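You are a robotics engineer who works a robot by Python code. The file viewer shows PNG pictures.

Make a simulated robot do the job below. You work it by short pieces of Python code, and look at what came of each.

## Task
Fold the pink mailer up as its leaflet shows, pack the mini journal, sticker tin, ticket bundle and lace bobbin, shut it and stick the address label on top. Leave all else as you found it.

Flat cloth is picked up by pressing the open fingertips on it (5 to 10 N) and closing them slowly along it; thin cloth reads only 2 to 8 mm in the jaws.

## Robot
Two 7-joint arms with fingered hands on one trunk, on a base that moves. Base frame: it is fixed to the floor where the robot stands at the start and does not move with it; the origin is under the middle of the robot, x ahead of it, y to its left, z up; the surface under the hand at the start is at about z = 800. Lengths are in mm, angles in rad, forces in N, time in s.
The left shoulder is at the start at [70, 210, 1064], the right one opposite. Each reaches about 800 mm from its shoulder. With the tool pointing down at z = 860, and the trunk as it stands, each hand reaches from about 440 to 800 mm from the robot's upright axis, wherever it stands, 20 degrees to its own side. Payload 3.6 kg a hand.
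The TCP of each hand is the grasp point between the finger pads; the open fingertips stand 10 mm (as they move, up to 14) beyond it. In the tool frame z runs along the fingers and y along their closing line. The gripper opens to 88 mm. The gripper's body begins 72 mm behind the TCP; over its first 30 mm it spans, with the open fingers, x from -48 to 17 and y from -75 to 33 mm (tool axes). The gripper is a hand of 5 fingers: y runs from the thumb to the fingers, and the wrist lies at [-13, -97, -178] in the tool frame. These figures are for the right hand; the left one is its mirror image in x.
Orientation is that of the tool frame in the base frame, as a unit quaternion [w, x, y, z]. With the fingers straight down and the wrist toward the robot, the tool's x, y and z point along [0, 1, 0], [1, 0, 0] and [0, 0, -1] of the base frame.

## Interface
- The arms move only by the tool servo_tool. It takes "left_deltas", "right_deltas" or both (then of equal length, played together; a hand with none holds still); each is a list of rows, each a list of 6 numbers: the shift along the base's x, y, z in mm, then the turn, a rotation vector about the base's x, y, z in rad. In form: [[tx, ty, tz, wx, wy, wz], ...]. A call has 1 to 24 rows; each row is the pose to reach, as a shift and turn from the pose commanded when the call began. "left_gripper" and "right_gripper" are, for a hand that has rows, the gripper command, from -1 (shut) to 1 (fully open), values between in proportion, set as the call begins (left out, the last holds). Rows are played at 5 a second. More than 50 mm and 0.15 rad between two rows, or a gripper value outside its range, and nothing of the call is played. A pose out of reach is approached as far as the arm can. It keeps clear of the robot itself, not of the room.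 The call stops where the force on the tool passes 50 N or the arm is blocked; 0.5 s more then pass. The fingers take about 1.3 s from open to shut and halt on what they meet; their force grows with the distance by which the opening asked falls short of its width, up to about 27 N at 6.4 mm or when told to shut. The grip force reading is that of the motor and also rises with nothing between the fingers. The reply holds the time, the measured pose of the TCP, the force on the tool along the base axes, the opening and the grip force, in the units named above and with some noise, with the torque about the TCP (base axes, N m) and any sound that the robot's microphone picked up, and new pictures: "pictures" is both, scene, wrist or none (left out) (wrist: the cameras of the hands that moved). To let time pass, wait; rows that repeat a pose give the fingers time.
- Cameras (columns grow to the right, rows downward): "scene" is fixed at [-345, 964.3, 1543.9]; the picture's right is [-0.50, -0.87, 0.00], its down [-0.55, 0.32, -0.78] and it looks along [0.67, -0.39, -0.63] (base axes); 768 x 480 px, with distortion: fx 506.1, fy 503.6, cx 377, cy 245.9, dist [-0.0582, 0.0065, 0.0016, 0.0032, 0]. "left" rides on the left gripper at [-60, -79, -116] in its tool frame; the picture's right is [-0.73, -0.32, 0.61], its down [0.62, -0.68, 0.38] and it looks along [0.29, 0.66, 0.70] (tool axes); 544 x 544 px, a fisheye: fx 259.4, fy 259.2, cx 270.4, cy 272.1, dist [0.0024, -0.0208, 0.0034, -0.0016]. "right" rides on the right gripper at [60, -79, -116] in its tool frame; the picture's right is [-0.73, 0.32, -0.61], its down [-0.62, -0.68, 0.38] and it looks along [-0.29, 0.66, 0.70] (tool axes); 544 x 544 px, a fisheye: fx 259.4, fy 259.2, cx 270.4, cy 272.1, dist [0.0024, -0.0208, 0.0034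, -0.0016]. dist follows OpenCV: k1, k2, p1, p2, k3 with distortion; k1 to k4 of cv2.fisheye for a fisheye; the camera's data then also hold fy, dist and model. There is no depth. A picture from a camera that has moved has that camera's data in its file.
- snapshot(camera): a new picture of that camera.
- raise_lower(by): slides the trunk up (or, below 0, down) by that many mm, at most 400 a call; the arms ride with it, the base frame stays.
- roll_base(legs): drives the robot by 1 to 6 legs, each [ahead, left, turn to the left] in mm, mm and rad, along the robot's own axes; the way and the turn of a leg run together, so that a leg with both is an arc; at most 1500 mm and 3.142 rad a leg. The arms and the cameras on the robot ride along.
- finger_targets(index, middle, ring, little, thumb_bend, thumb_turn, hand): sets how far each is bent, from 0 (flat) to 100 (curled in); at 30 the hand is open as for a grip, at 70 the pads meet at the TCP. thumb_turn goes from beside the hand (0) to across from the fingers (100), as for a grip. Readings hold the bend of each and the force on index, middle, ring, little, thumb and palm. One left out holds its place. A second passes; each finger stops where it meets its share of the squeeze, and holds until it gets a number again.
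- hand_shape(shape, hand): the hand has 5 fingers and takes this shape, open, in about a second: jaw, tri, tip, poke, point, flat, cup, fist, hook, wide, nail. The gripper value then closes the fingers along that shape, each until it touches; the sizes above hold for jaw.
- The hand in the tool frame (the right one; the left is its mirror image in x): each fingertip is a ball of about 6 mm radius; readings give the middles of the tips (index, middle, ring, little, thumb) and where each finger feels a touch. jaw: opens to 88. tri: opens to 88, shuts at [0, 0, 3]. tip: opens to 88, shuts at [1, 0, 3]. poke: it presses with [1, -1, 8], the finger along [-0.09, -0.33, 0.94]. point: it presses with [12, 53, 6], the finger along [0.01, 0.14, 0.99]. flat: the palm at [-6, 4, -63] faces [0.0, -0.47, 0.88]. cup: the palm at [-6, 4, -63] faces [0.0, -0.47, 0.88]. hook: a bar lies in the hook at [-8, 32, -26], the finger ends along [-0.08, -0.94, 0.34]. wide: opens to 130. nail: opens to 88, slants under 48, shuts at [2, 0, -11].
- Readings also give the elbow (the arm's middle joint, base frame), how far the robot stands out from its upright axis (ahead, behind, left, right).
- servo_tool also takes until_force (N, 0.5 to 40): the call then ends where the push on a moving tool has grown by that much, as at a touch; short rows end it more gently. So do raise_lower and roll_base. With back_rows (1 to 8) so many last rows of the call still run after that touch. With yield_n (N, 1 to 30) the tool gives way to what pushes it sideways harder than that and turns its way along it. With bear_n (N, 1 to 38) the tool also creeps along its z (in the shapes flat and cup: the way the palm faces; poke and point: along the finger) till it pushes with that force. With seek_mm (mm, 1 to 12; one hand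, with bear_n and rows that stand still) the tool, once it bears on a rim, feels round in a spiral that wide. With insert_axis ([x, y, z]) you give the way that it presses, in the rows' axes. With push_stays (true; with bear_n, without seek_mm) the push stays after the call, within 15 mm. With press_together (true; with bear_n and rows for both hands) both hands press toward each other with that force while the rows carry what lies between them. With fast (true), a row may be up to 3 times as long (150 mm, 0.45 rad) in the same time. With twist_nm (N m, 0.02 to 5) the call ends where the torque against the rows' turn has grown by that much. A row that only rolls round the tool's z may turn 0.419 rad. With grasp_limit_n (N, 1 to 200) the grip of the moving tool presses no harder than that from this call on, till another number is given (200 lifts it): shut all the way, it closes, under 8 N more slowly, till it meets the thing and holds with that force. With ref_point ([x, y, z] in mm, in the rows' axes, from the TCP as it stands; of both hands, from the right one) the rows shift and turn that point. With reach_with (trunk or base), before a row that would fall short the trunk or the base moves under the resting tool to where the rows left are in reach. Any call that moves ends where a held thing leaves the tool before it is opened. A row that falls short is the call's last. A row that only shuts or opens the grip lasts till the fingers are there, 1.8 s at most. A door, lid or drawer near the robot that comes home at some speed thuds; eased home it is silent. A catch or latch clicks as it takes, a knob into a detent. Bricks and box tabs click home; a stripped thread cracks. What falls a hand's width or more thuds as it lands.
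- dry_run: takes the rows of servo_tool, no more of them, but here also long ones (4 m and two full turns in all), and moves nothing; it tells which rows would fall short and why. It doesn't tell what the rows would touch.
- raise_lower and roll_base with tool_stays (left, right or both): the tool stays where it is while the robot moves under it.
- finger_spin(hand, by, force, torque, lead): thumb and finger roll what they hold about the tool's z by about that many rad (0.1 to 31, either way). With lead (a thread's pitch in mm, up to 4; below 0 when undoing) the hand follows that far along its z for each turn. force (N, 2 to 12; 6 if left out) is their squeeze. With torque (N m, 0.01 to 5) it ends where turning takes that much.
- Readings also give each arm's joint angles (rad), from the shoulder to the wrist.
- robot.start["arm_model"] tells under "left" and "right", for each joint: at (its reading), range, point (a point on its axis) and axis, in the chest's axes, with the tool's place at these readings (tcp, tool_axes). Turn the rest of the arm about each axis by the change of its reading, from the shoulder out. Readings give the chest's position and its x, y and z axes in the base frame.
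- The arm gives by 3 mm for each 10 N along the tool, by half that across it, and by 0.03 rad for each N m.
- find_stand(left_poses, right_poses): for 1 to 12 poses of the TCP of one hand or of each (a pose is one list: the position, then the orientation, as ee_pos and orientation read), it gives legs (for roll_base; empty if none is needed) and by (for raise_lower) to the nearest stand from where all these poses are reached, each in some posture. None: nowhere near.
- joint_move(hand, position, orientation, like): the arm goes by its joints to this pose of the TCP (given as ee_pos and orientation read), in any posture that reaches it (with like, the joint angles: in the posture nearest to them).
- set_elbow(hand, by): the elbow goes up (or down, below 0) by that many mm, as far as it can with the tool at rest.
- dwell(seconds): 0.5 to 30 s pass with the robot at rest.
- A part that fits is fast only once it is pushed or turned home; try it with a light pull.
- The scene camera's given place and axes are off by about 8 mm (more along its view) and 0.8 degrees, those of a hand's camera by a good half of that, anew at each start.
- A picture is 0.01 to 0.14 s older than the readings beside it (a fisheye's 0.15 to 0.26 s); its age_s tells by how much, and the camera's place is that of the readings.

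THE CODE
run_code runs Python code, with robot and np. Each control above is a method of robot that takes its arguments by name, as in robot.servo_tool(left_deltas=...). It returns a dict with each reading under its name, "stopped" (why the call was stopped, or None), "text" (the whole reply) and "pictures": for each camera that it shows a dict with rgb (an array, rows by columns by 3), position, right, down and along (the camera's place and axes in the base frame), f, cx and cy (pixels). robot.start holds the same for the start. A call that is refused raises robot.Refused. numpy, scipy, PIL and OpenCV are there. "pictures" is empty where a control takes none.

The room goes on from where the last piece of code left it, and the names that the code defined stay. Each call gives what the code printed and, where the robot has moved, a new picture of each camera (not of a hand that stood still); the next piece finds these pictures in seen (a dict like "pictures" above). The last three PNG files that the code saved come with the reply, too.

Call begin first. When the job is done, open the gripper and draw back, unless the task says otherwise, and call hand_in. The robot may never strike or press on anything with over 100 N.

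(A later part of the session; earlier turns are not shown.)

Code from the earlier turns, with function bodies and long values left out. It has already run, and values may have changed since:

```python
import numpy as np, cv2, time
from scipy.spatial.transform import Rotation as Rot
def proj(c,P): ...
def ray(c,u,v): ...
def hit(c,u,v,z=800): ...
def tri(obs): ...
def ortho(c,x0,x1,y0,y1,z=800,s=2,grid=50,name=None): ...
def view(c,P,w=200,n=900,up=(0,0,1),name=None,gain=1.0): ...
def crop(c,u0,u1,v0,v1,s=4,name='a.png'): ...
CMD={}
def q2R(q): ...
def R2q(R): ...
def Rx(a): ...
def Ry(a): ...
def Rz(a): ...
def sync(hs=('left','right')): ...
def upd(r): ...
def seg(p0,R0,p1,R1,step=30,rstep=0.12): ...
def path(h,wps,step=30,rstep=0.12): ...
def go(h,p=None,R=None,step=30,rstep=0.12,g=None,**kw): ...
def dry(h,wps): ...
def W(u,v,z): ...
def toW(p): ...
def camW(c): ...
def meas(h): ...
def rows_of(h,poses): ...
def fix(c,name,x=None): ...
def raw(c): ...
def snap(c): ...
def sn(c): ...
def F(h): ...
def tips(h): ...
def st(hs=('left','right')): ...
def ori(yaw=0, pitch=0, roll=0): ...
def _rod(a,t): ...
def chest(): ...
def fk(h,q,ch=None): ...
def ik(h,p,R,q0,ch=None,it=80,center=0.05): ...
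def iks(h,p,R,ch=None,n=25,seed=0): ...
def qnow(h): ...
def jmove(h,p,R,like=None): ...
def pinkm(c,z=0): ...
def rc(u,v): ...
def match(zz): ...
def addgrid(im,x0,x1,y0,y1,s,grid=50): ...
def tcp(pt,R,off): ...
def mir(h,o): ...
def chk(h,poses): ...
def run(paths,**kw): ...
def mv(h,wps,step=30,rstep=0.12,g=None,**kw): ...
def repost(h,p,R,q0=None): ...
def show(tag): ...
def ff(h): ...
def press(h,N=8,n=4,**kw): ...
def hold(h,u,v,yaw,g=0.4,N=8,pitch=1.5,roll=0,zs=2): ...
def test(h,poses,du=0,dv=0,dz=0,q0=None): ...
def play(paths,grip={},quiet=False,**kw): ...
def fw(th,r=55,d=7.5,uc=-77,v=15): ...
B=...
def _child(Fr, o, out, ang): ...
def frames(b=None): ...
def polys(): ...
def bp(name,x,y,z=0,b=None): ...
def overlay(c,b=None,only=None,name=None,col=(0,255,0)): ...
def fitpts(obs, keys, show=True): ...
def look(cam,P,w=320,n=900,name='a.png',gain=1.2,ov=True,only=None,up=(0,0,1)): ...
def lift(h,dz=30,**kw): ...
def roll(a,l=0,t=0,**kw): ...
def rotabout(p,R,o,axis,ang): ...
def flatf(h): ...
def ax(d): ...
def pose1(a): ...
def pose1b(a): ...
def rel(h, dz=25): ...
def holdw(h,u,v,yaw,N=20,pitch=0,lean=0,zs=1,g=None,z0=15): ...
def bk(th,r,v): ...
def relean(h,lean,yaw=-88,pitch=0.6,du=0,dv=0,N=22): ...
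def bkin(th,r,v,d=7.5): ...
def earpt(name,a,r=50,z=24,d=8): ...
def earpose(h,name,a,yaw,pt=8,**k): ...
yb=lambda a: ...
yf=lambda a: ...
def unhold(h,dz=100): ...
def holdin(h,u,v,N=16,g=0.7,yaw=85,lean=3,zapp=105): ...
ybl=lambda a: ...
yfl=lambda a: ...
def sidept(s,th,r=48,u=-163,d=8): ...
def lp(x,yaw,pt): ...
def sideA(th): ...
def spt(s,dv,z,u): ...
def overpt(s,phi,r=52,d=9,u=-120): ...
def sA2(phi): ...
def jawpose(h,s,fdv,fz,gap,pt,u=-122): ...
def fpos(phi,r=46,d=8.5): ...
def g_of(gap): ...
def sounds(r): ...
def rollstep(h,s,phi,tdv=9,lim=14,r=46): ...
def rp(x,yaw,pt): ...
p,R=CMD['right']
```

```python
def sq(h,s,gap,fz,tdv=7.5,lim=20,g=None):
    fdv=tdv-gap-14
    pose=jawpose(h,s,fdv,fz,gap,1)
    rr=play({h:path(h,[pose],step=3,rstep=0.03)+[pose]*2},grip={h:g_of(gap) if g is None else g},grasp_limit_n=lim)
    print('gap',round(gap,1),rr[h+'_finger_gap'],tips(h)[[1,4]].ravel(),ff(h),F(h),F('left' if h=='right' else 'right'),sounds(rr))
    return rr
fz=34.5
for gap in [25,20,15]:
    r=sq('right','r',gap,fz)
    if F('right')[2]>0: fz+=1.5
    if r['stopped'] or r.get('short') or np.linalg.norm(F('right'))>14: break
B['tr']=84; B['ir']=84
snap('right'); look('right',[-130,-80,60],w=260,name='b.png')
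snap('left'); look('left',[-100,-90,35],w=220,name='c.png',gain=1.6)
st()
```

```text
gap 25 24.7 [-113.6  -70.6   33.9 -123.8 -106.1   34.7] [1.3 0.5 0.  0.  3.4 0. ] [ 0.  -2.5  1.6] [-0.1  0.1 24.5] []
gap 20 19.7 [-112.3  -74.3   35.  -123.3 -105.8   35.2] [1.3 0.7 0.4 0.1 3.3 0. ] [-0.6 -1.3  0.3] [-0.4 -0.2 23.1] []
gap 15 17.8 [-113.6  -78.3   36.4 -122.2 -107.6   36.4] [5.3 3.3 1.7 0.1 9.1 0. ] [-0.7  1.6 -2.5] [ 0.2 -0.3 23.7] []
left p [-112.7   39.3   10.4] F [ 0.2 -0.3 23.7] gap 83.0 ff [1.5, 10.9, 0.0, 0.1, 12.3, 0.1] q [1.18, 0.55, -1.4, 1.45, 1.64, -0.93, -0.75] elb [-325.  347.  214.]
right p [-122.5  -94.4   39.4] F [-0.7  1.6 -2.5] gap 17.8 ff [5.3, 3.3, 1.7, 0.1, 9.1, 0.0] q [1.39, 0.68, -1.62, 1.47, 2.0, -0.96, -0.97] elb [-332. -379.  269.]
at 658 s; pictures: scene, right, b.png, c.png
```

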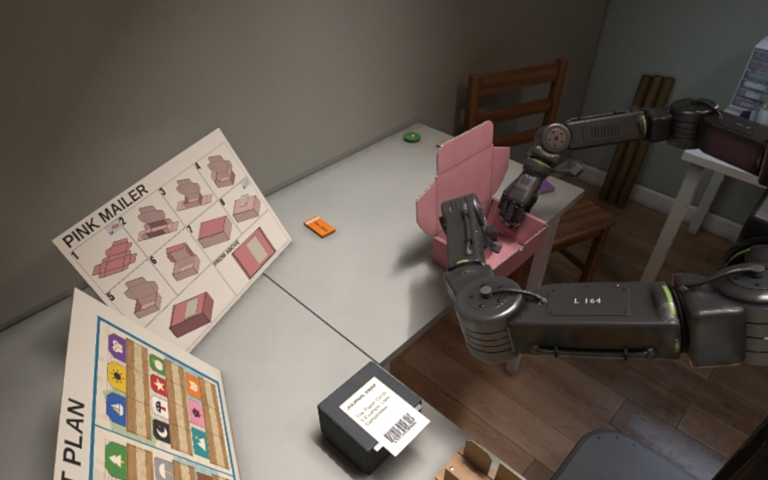

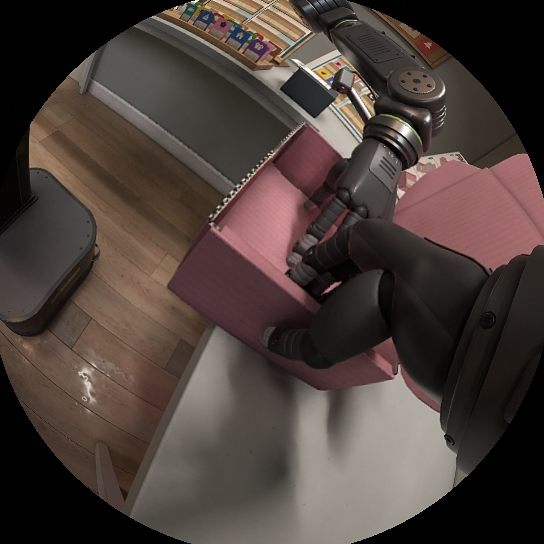

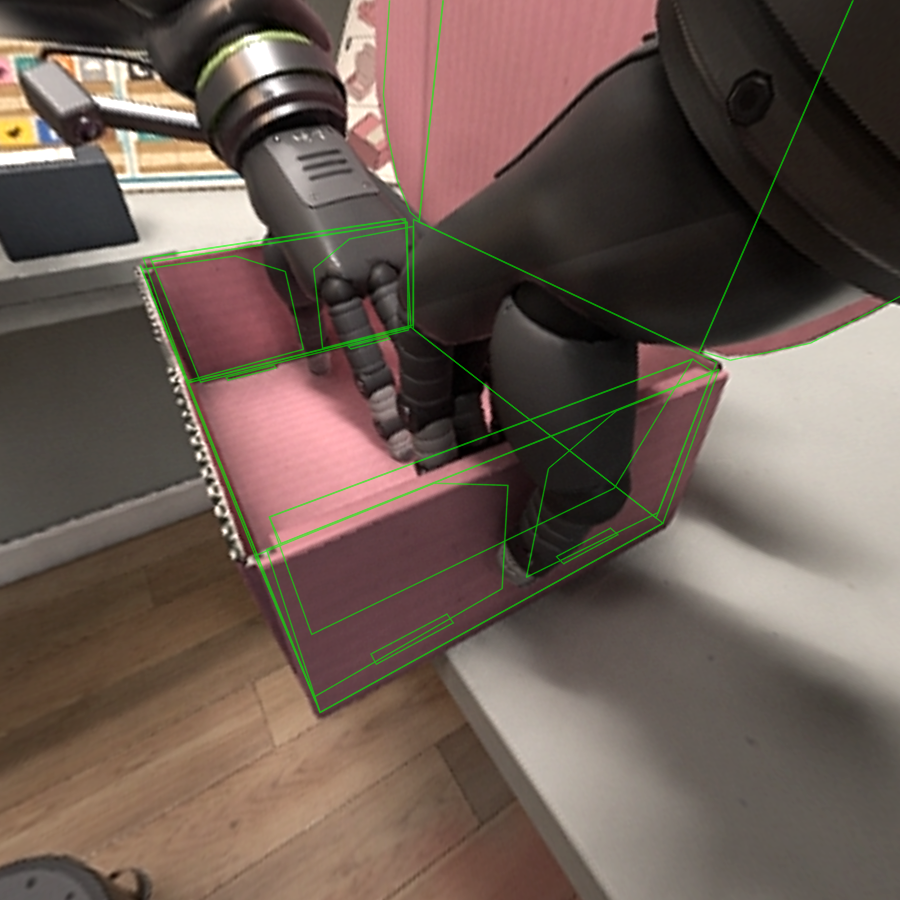

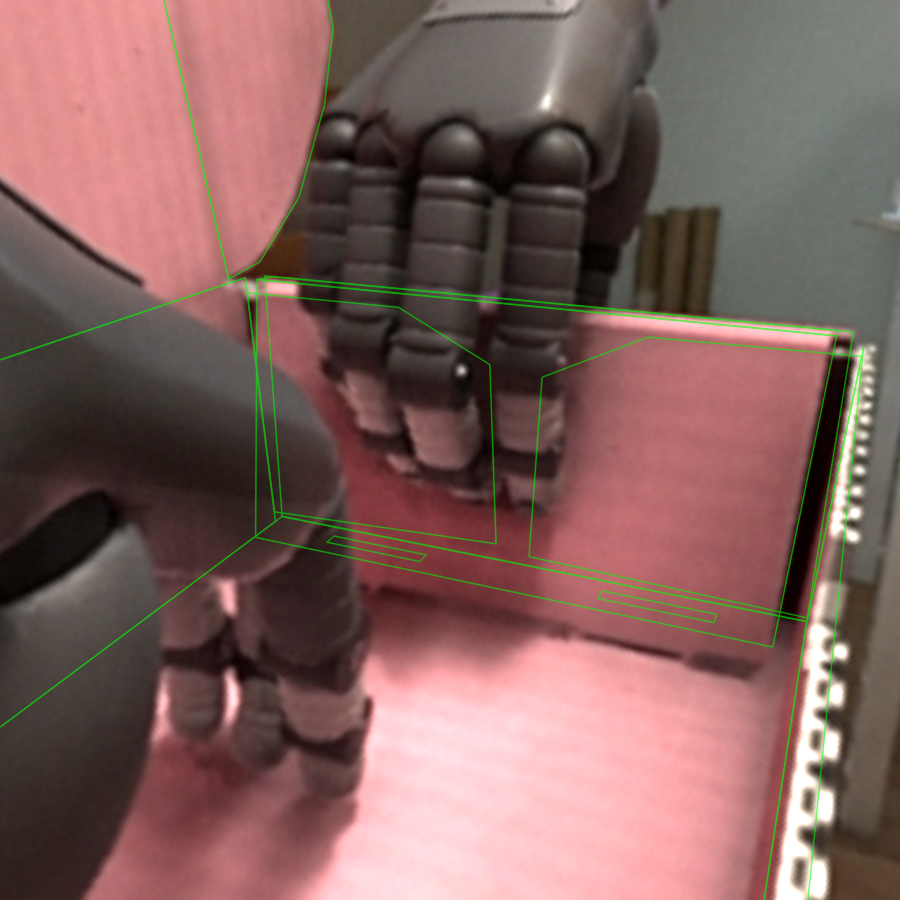

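```python
print(fz)
fz+=1.5
r=sq('right','r',12,fz,lim=22)
if r['right_finger_gap']>15:
    fz+=1.5; r=sq('right','r',12,fz,lim=24,g=g_of(8))
snap('right'); look('right',[-130,-80,60],w=260,name='b.png')
snap('left'); look('left',[-100,-90,35],w=220,name='c.png',gain=1.6)
st()
```

```text
37.5
gap 12 15.3 [-114.8  -77.5   37.9 -124.  -105.    38.3] [6.3 4.2 1.6 0.9 9.7 0.1] [ 0.5  4.4 -3.1] [-1.1 -0.9 25. ] []
gap 12 12.7 [-111.9  -79.9   37.5 -121.9 -106.5   37.3] [10.7  6.   1.9  1.7 17.4  0. ] [-1.1  3.9 -5.1] [-0.5 -0.7 24. ] []
left p [-112.6   39.4   10.4] F [-0.5 -0.7 24. ] gap 83.1 ff [1.5, 10.7, 0.0, 0.0, 12.8, 0.1] q [1.18, 0.54, -1.4, 1.45, 1.64, -0.93, -0.75] elb [-325.  347.  214.]
right p [-121.6  -95.    39.9] F [-1.1  3.9 -5.1] gap 12.7 ff [10.7, 6.0, 1.9, 1.7, 17.4, 0.0] q [1.4, 0.69, -1.62, 1.48, 1.99, -0.96, -0.96] elb [-331. -380.  269.]
at 661 s; pictures: scene, right, b.png, c.png
```

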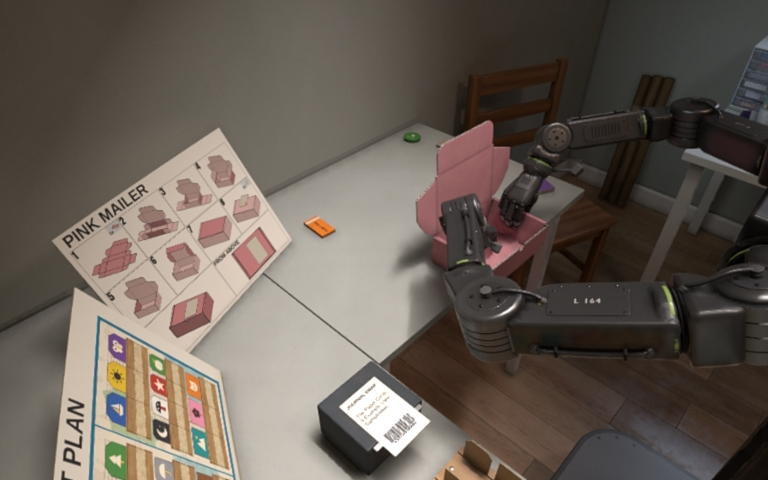

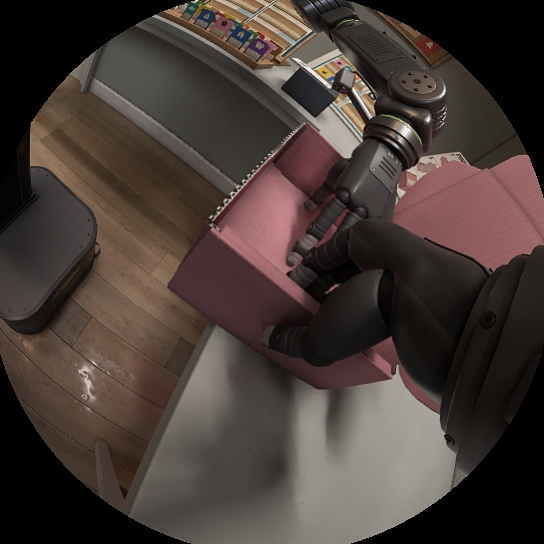

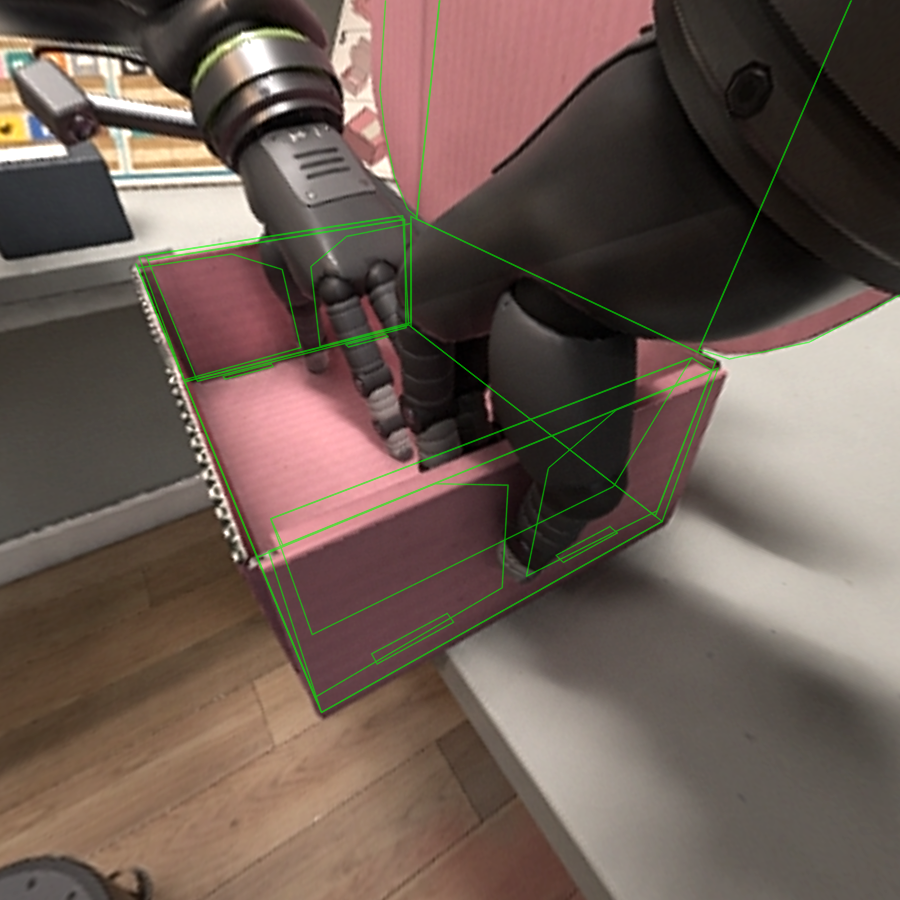

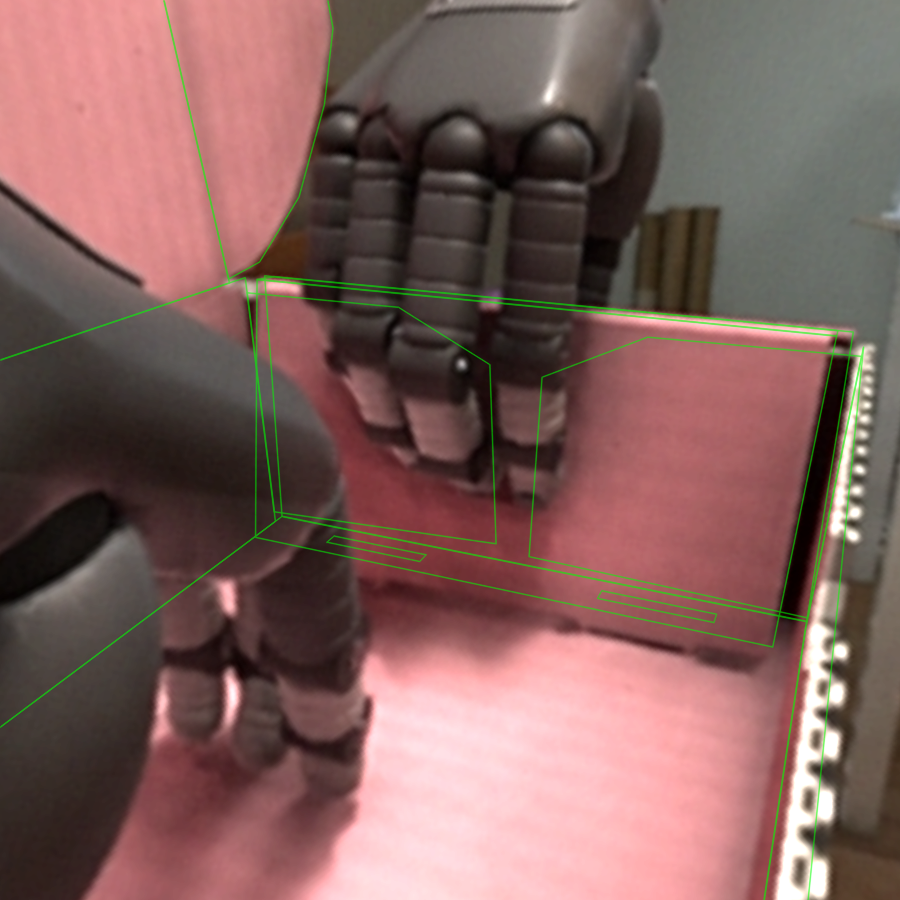

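```python
p,R=CMD['right']
r=play({'right':[(p+[0,-0.5,0],R)]*4},grip={'right':-1},grasp_limit_n=24)
print(r['right_finger_gap'],tips('right')[[1,4]].ravel(),ff('right'),F('right'),F('left'),sounds(r))
snap('right'); look('right',[-130,-80,60],w=260,name='b.png')
snap('left'); look('left',[-100,-90,35],w=220,name='c.png',gain=1.6)
st()
```

```text
12.7 [-113.3  -80.3   37.3 -123.  -105.8   37.2] [11.1  5.6  2.1  1.9 18.5  0.1] [ 0.1  3.1 -4.6] [-0.4  0.2 25.3] []
left p [-112.5   39.3   10.4] F [-0.4  0.2 25.3] gap 83.1 ff [1.4, 11.1, 0.0, 0.0, 12.4, 0.0] q [1.18, 0.55, -1.4, 1.45, 1.64, -0.93, -0.75] elb [-325.  347.  214.]
right p [-123.1  -94.5   40. ] F [ 0.1  3.1 -4.6] gap 12.7 ff [11.1, 5.6, 2.1, 1.9, 18.5, 0.1] q [1.4, 0.69, -1.62, 1.48, 1.98, -0.96, -0.96] elb [-335. -379.  270.]
at 662 s; pictures: scene, b.png, c.png
```

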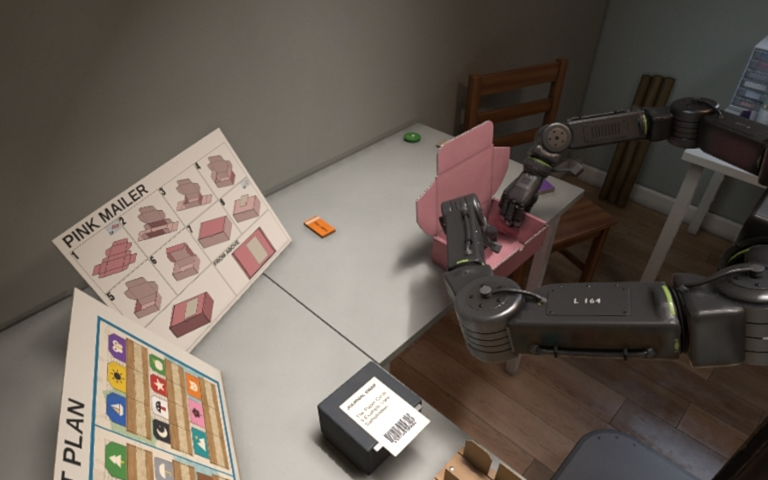

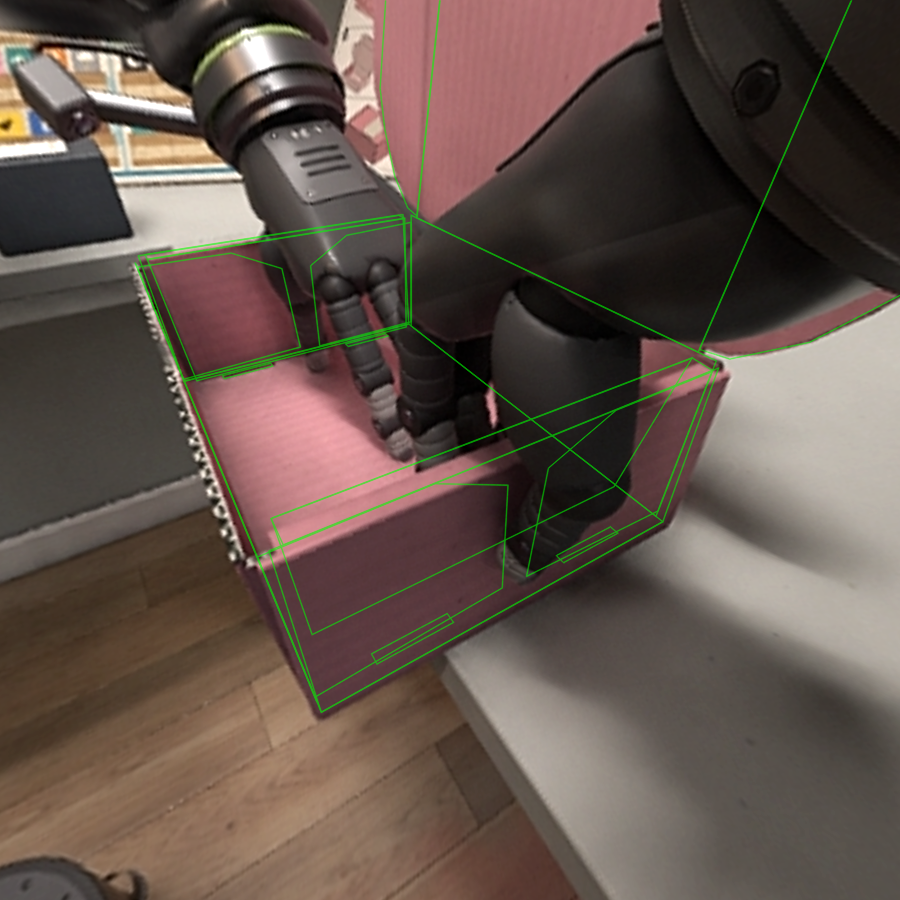

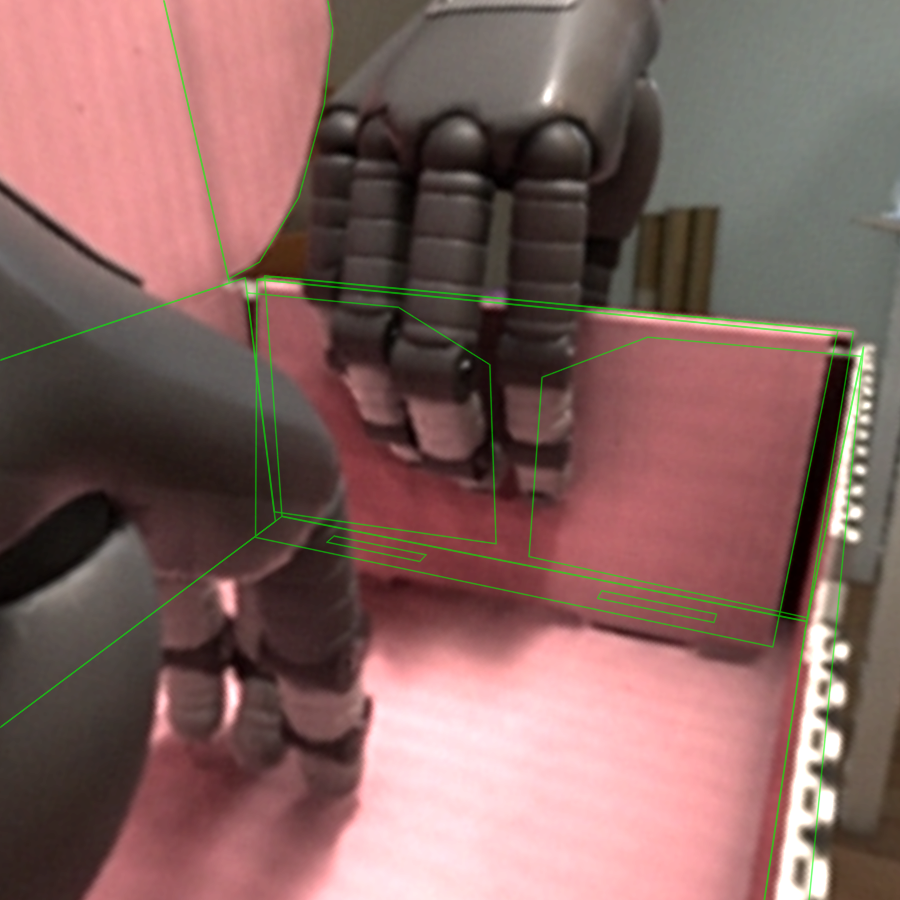

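```python
p,R=CMD['right']
r=play({'right':[(p,R)]*4},grip={'right':-1},grasp_limit_n=200)
print(r['right_finger_gap'],tips('right')[[1,4]].ravel(),ff('right'),F('right'),F('left'),sounds(r))
for k in range(3):
    if r['right_finger_gap']<8.5: break
    r=play({'right':[(p+d,R) for d in np.array([[0,-1.5,1],[0,1,1.5],[0,-1.5,0.5],[0,0,0],[0,0,0]])]})
    print(r['right_finger_gap'],tips('right')[[1,4]].ravel(),ff('right'),F('right'),F('left'),sounds(r))
snap('left'); look('left',[-100,-90,35],w=220,name='c.png',gain=1.6)
st()
```

```text
8.9 [-113.9  -88.1   38.4 -123.6 -104.    37.4] [ 9.8  4.9  1.3  1.4 20.7  0. ] [-0.1 -3.4 -6.1] [-1.9  0.6 25.7] []
9.0 [-113.8  -88.2   38.6 -123.2 -103.6   37.4] [ 9.8  5.   1.3  1.5 20.5  0.1] [-1.1 -2.6 -6.8] [-1.1  0.7 24. ] []
7.8 [-113.1  -87.8   38.1 -122.7 -104.3   38. ] [ 9.1  5.3  1.1  3.4 21.1  0.1] [-1.1 -1.9 -8.1] [-0.6  0.4 24.8] []
left p [-112.3   39.    10.4] F [-0.6  0.4 24.8] gap 83.2 ff [1.7, 11.7, 0.0, 0.0, 11.3, 0.0] q [1.18, 0.55, -1.39, 1.45, 1.65, -0.93, -0.76] elb [-328.  348.  214.]
right p [-122.6  -96.6   40. ] F [-1.1 -1.9 -8.1] gap 7.8 ff [9.1, 5.3, 1.1, 3.4, 21.1, 0.1] q [1.4, 0.69, -1.61, 1.48, 1.98, -0.96, -0.96] elb [-334. -380.  267.]
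at 665 s; pictures: scene, right, c.png
```

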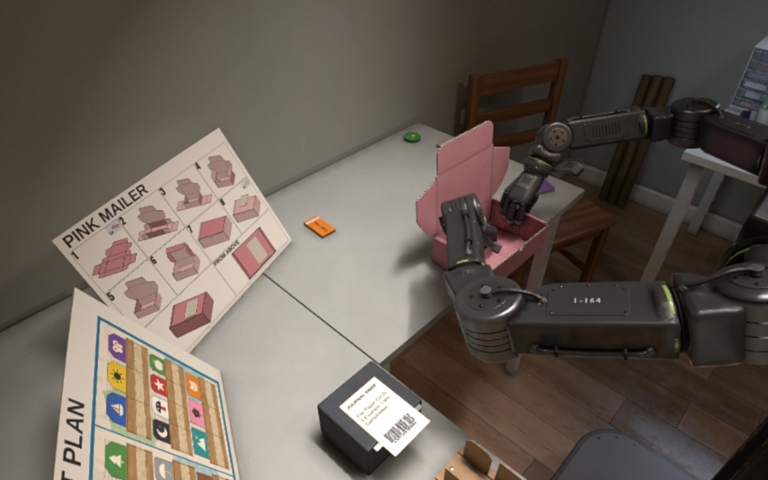

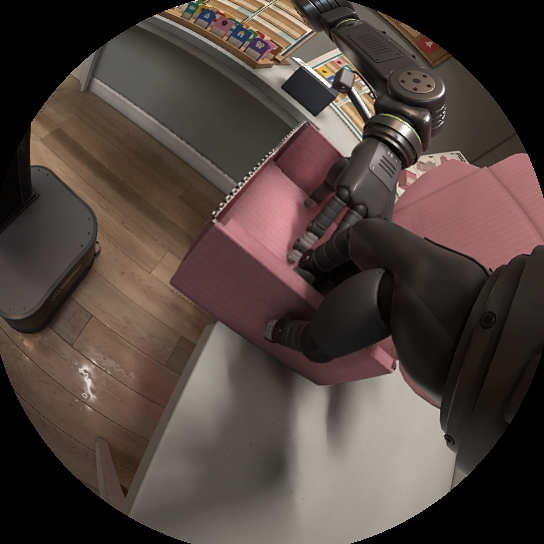

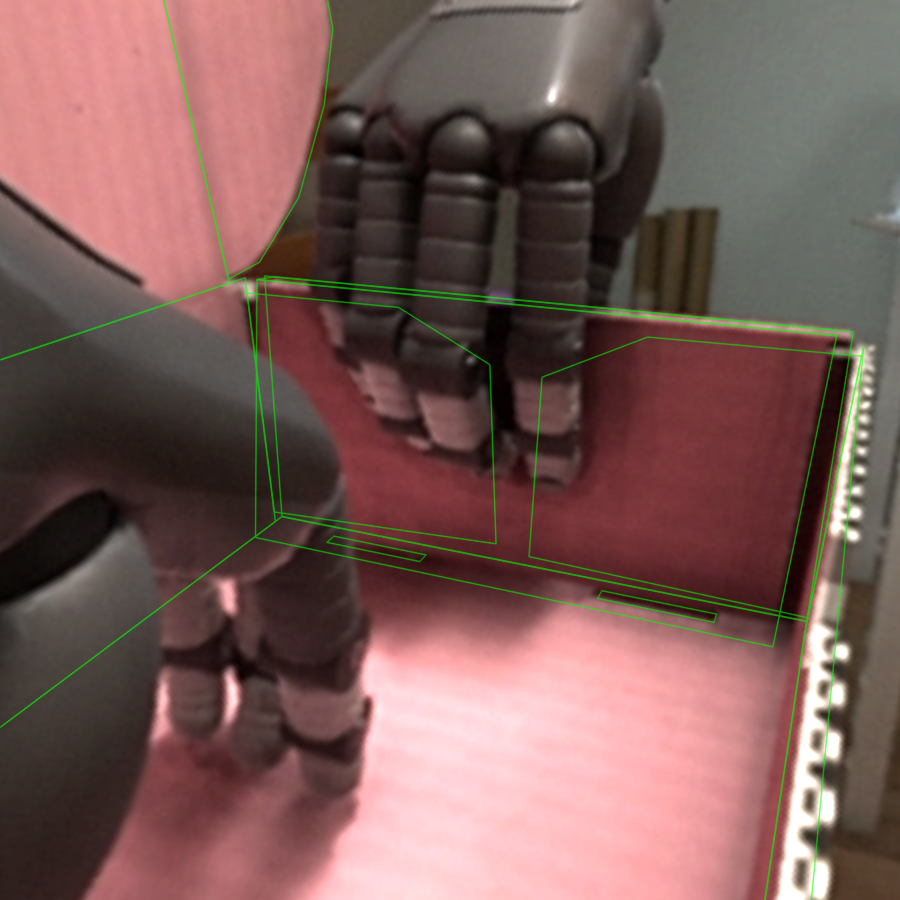

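```python
sync(['right']); p,R=CMD['right']
z=0
for k in range(8):
    z-=1.0
    r=play({'right':[(p+[0,0,z],R)]*2})
    print(z,r['right_finger_gap'],F('right'),F('left'),sounds(r))
    if F('right')[2]>6: break
snap('left'); look('left',[-100,-90,35],w=220,name='b.png',gain=1.8)
p,R=CMD['right']
for gap in [12,22]:
    r=play({'right':[(p,R)]*3},grip={'right':g_of(gap)},grasp_limit_n=24)
    print(gap,r['right_finger_gap'],ff('right'),F('right'),sounds(r))
snap('left'); look('left',[-100,-90,35],w=220,name='c.png',gain=1.8)
st()
```

```text
-1.0 7.1 [-2.6 -4.3 -6.4] [ 0.1  1.3 23.7] []
-2.0 6.8 [-1.7 -4.  -4.7] [-0.3  1.1 23.9] []
-3.0 6.4 [-0.2 -4.7 -2. ] [-0.1  0.8 23.6] []
-4.0 6.4 [-1.3 -3.7 -0.6] [-0.7  1.3 23.5] []
-5.0 6.4 [-1.4 -4.1  1.2] [ 0.7  0.7 23.9] []
-6.0 6.4 [-1.5 -5.1  2.2] [-0.4  0.4 23.4] []
-7.0 6.4 [-0.8 -5.6  4. ] [ 0.6  0.7 23.8] []
-8.0 6.4 [-1.3 -5.9  6.5] [ 0.3  1.5 24. ] []
SOUND heard click, click
12 14.4 [0.  0.2 0.5 0.1 0.3 0.1] [-0.7  0.2  0.2] ['heard: click, click']
22 23.4 [0.1 0.1 0.  0.1 0.1 0. ] [-0.6  0.3  0.3] []
left p [-112.6   39.2   10.4] F [-0.1  0.1 24.6] gap 82.7 ff [1.5, 11.1, 0.1, 0.0, 11.6, 0.0] q [1.18, 0.55, -1.39, 1.45, 1.64, -0.93, -0.76] elb [-328.  348.  219.]
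right p [-121.3  -95.8   40. ] F [-0.6  0.3  0.3] gap 23.4 ff [0.1, 0.1, 0.0, 0.1, 0.1, 0.0] q [1.41, 0.69, -1.64, 1.47, 2.0, -0.95, -0.98] elb [-333. -378.  274.]
at 673 s; pictures: scene, right, b.png, c.png
```

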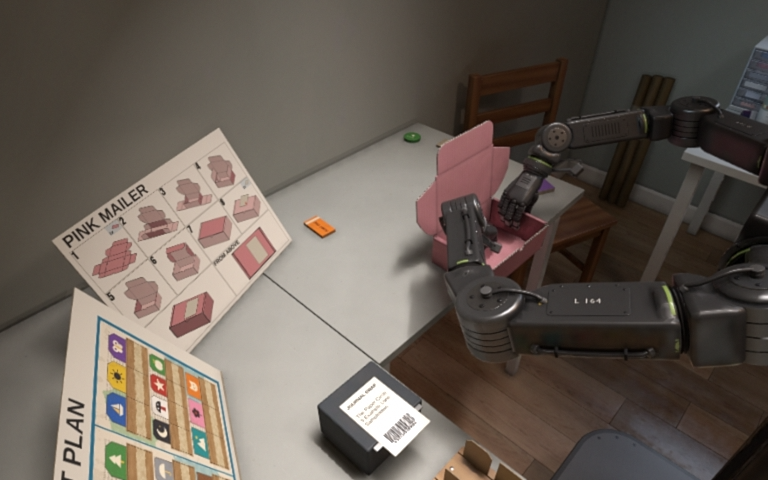

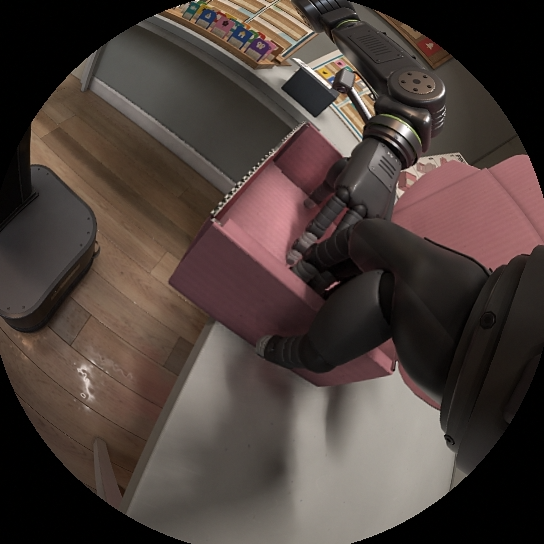

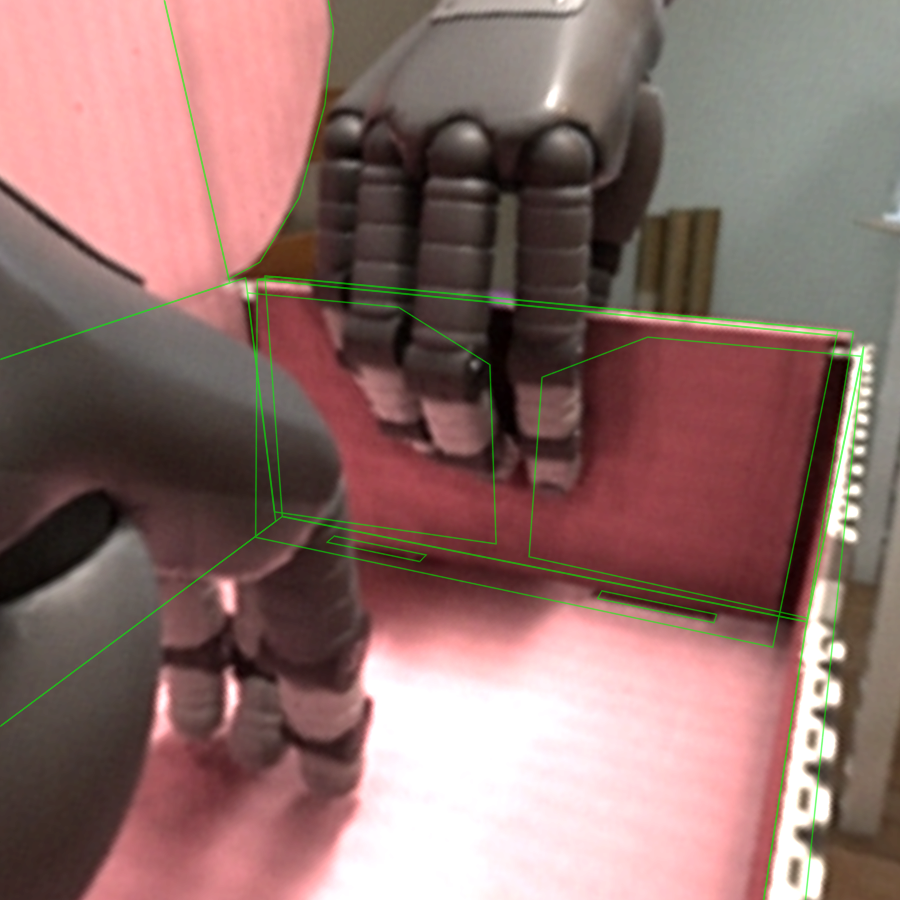

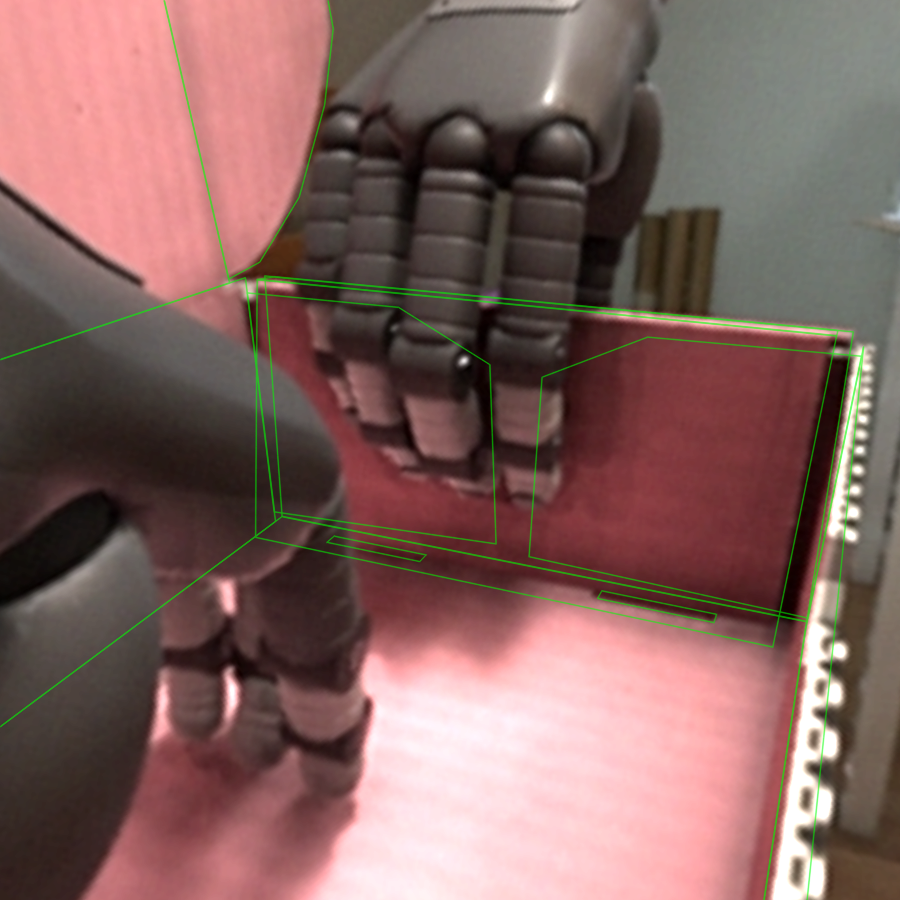

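```python
B.update(tr=90,ir=90,back=89,lid=-5)
sync(['right']); p,R=CMD['right']
r=play({'right':[(p+[0,-1,0],R)]*5},grip={'right':-1},grasp_limit_n=10)
print(r['right_finger_gap'],ff('right'),F('right'))
unhold('left',110)
st()
mv('left',[([-150,190,170],ori(-60,5))],step=25)
sync(['right']); p,R=CMD['right']
r=mv('right',[(p+[66,0,0],R)],step=6)
print(r['right_finger_gap'],ff('right'),F('right'))
B['u']+=66
snap('left'); look('left',[-50,0,35],w=420,name='c.png')
snap('right'); look('right',[-50,-40,35],w=360,name='b.png')
st()
```

```text
4.5 [ 3.8  3.2  1.5  2.6 10.6  0. ] [-0.  -0.4 -0.8]
STOP: stopped in row 3 (left hand): the held thing left the tool; the commanded pose is now the measured one
left p [-115.    41.2  120.6] F [-0.3 -0.  -0.6] gap 84.1 ff [0.1, 0.0, 0.0, 0.0, 0.0, 0.0] q [1.37, 0.58, -1.33, 1.55, 1.72, -1.11, -0.61] elb [-319.  359.  265.]
right p [-121.1  -97.5   34.9] F [0.2 0.5 0. ] gap 3.7 ff [5.3, 3.0, 1.6, 0.2, 9.9, 0.0] q [1.41, 0.69, -1.64, 1.48, 1.99, -0.95, -0.96] elb [-332. -378.  272.]
2.8 [5.1 2.6 1.1 0.7 9.5 0. ] [-0.7  0.5  1.4]
left p [-148.9  188.2  169.1] F [-0.2 -0.5  0.6] gap 84.1 ff [0.1, 0.1, 0.0, 0.0, 0.0, 0.0] q [1.33, 1.09, -1.2, 1.9, 1.72, -1.04, -0.3] elb [-422.  472.  289.]
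right p [-55.2 -95.8  36. ] F [-0.7  0.5  1.4] gap 2.8 ff [5.1, 2.6, 1.1, 0.7, 9.5, 0.0] q [1.37, 0.49, -1.55, 1.05, 2.06, -1.1, -1.17] elb [-304. -324.  262.]
at 685 s; pictures: scene, right, left, c.png, b.png
```

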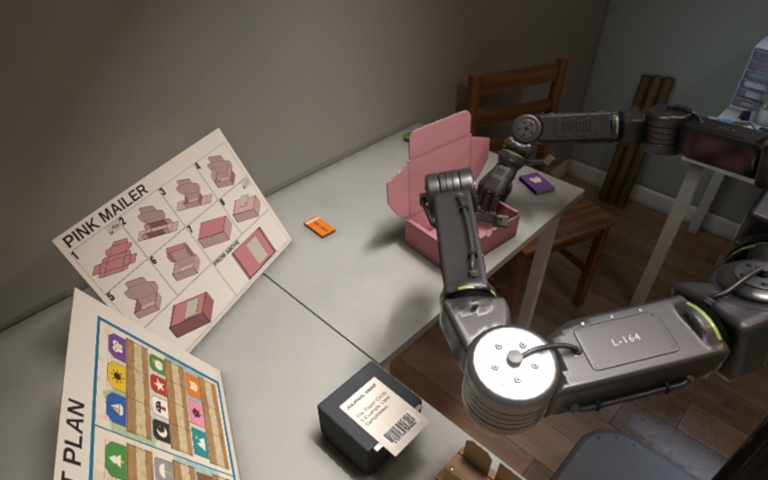

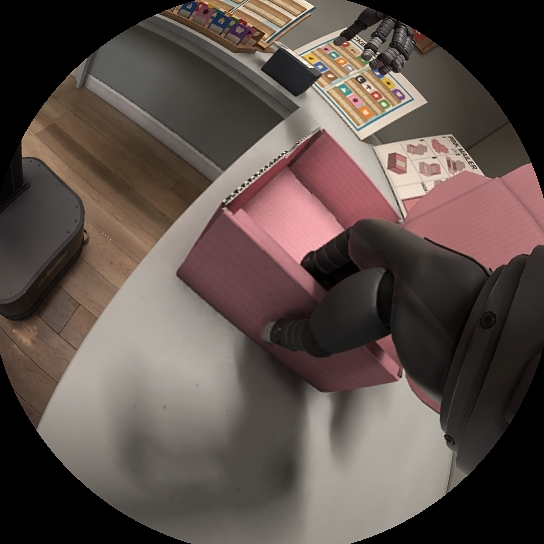

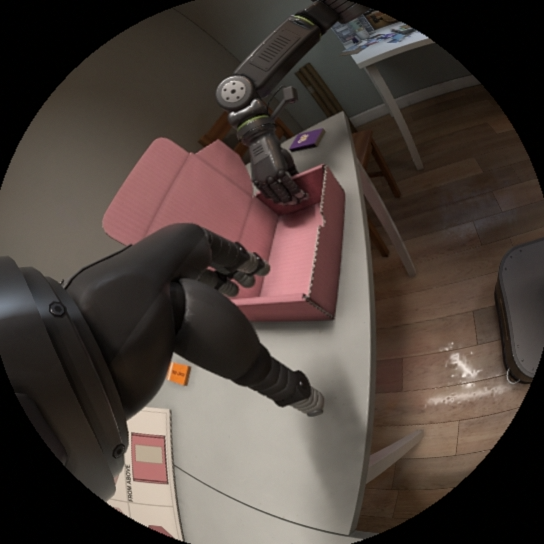

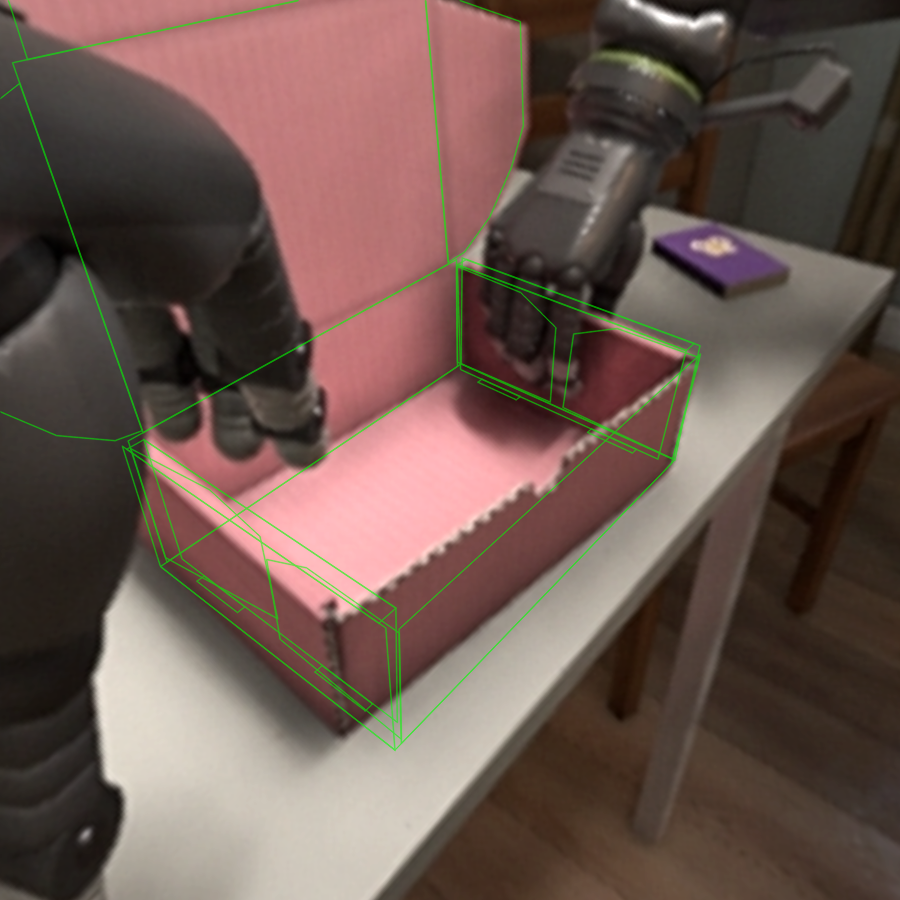

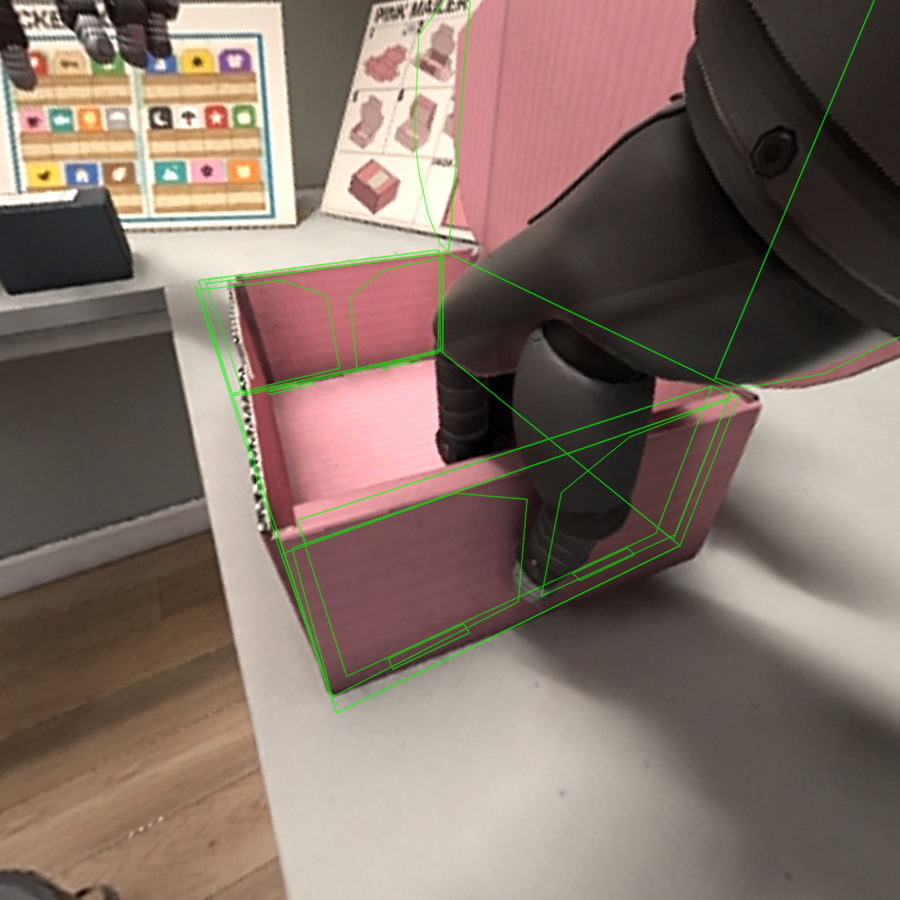

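```python
sync(['right']); p,R=CMD['right']
Rz_=lambda a: Rot.from_euler('z',a,degrees=True).as_matrix()
r=mv('right',[(p,Rz_(5.5)@R)],step=6,rstep=0.02)
p,R=CMD['right']
r=play({'right':[(p,R)]*4},grip={'right':g_of(34)},grasp_limit_n=20)
print(r['right_finger_gap'],ff('right'),F('right'))
rel('right',90)
mv('right',[([-90,-200,170],ori(55,5))],step=25)
mv('left',[([-120,170,190],ori(-45,10))],step=25)
snap('left'); look('left',[-50,0,35],w=420,name='c.png')
snap('right'); look('right',[-50,0,35],w=420,name='b.png')
snap('scene'); look('scene',[-50,0,100],w=480,name='a.png')
st()
```

```text
34.7 [0. 0. 0. 0. 0. 0.] [0.  0.5 0. ]
left p [-119.4  171.8  189.3] F [ 0.8 -0.1  0.2] gap 84.1 ff [0.0, 0.0, 0.0, 0.1, 0.1, 0.0] q [1.38, 1.06, -1.24, 1.94, 1.47, -0.95, 0.09] elb [-409.  466.  295.]
right p [ -90.  -199.6  168.8] F [-0.   0.2 -0.3] gap 34.7 ff [0.0, 0.0, 0.1, 0.1, 0.0, 0.0] q [1.64, 1.01, -1.59, 1.66, 1.87, -0.9, -0.4] elb [-399. -453.  330.]
at 695 s; pictures: scene, right, left, c.png, b.png, a.png
```

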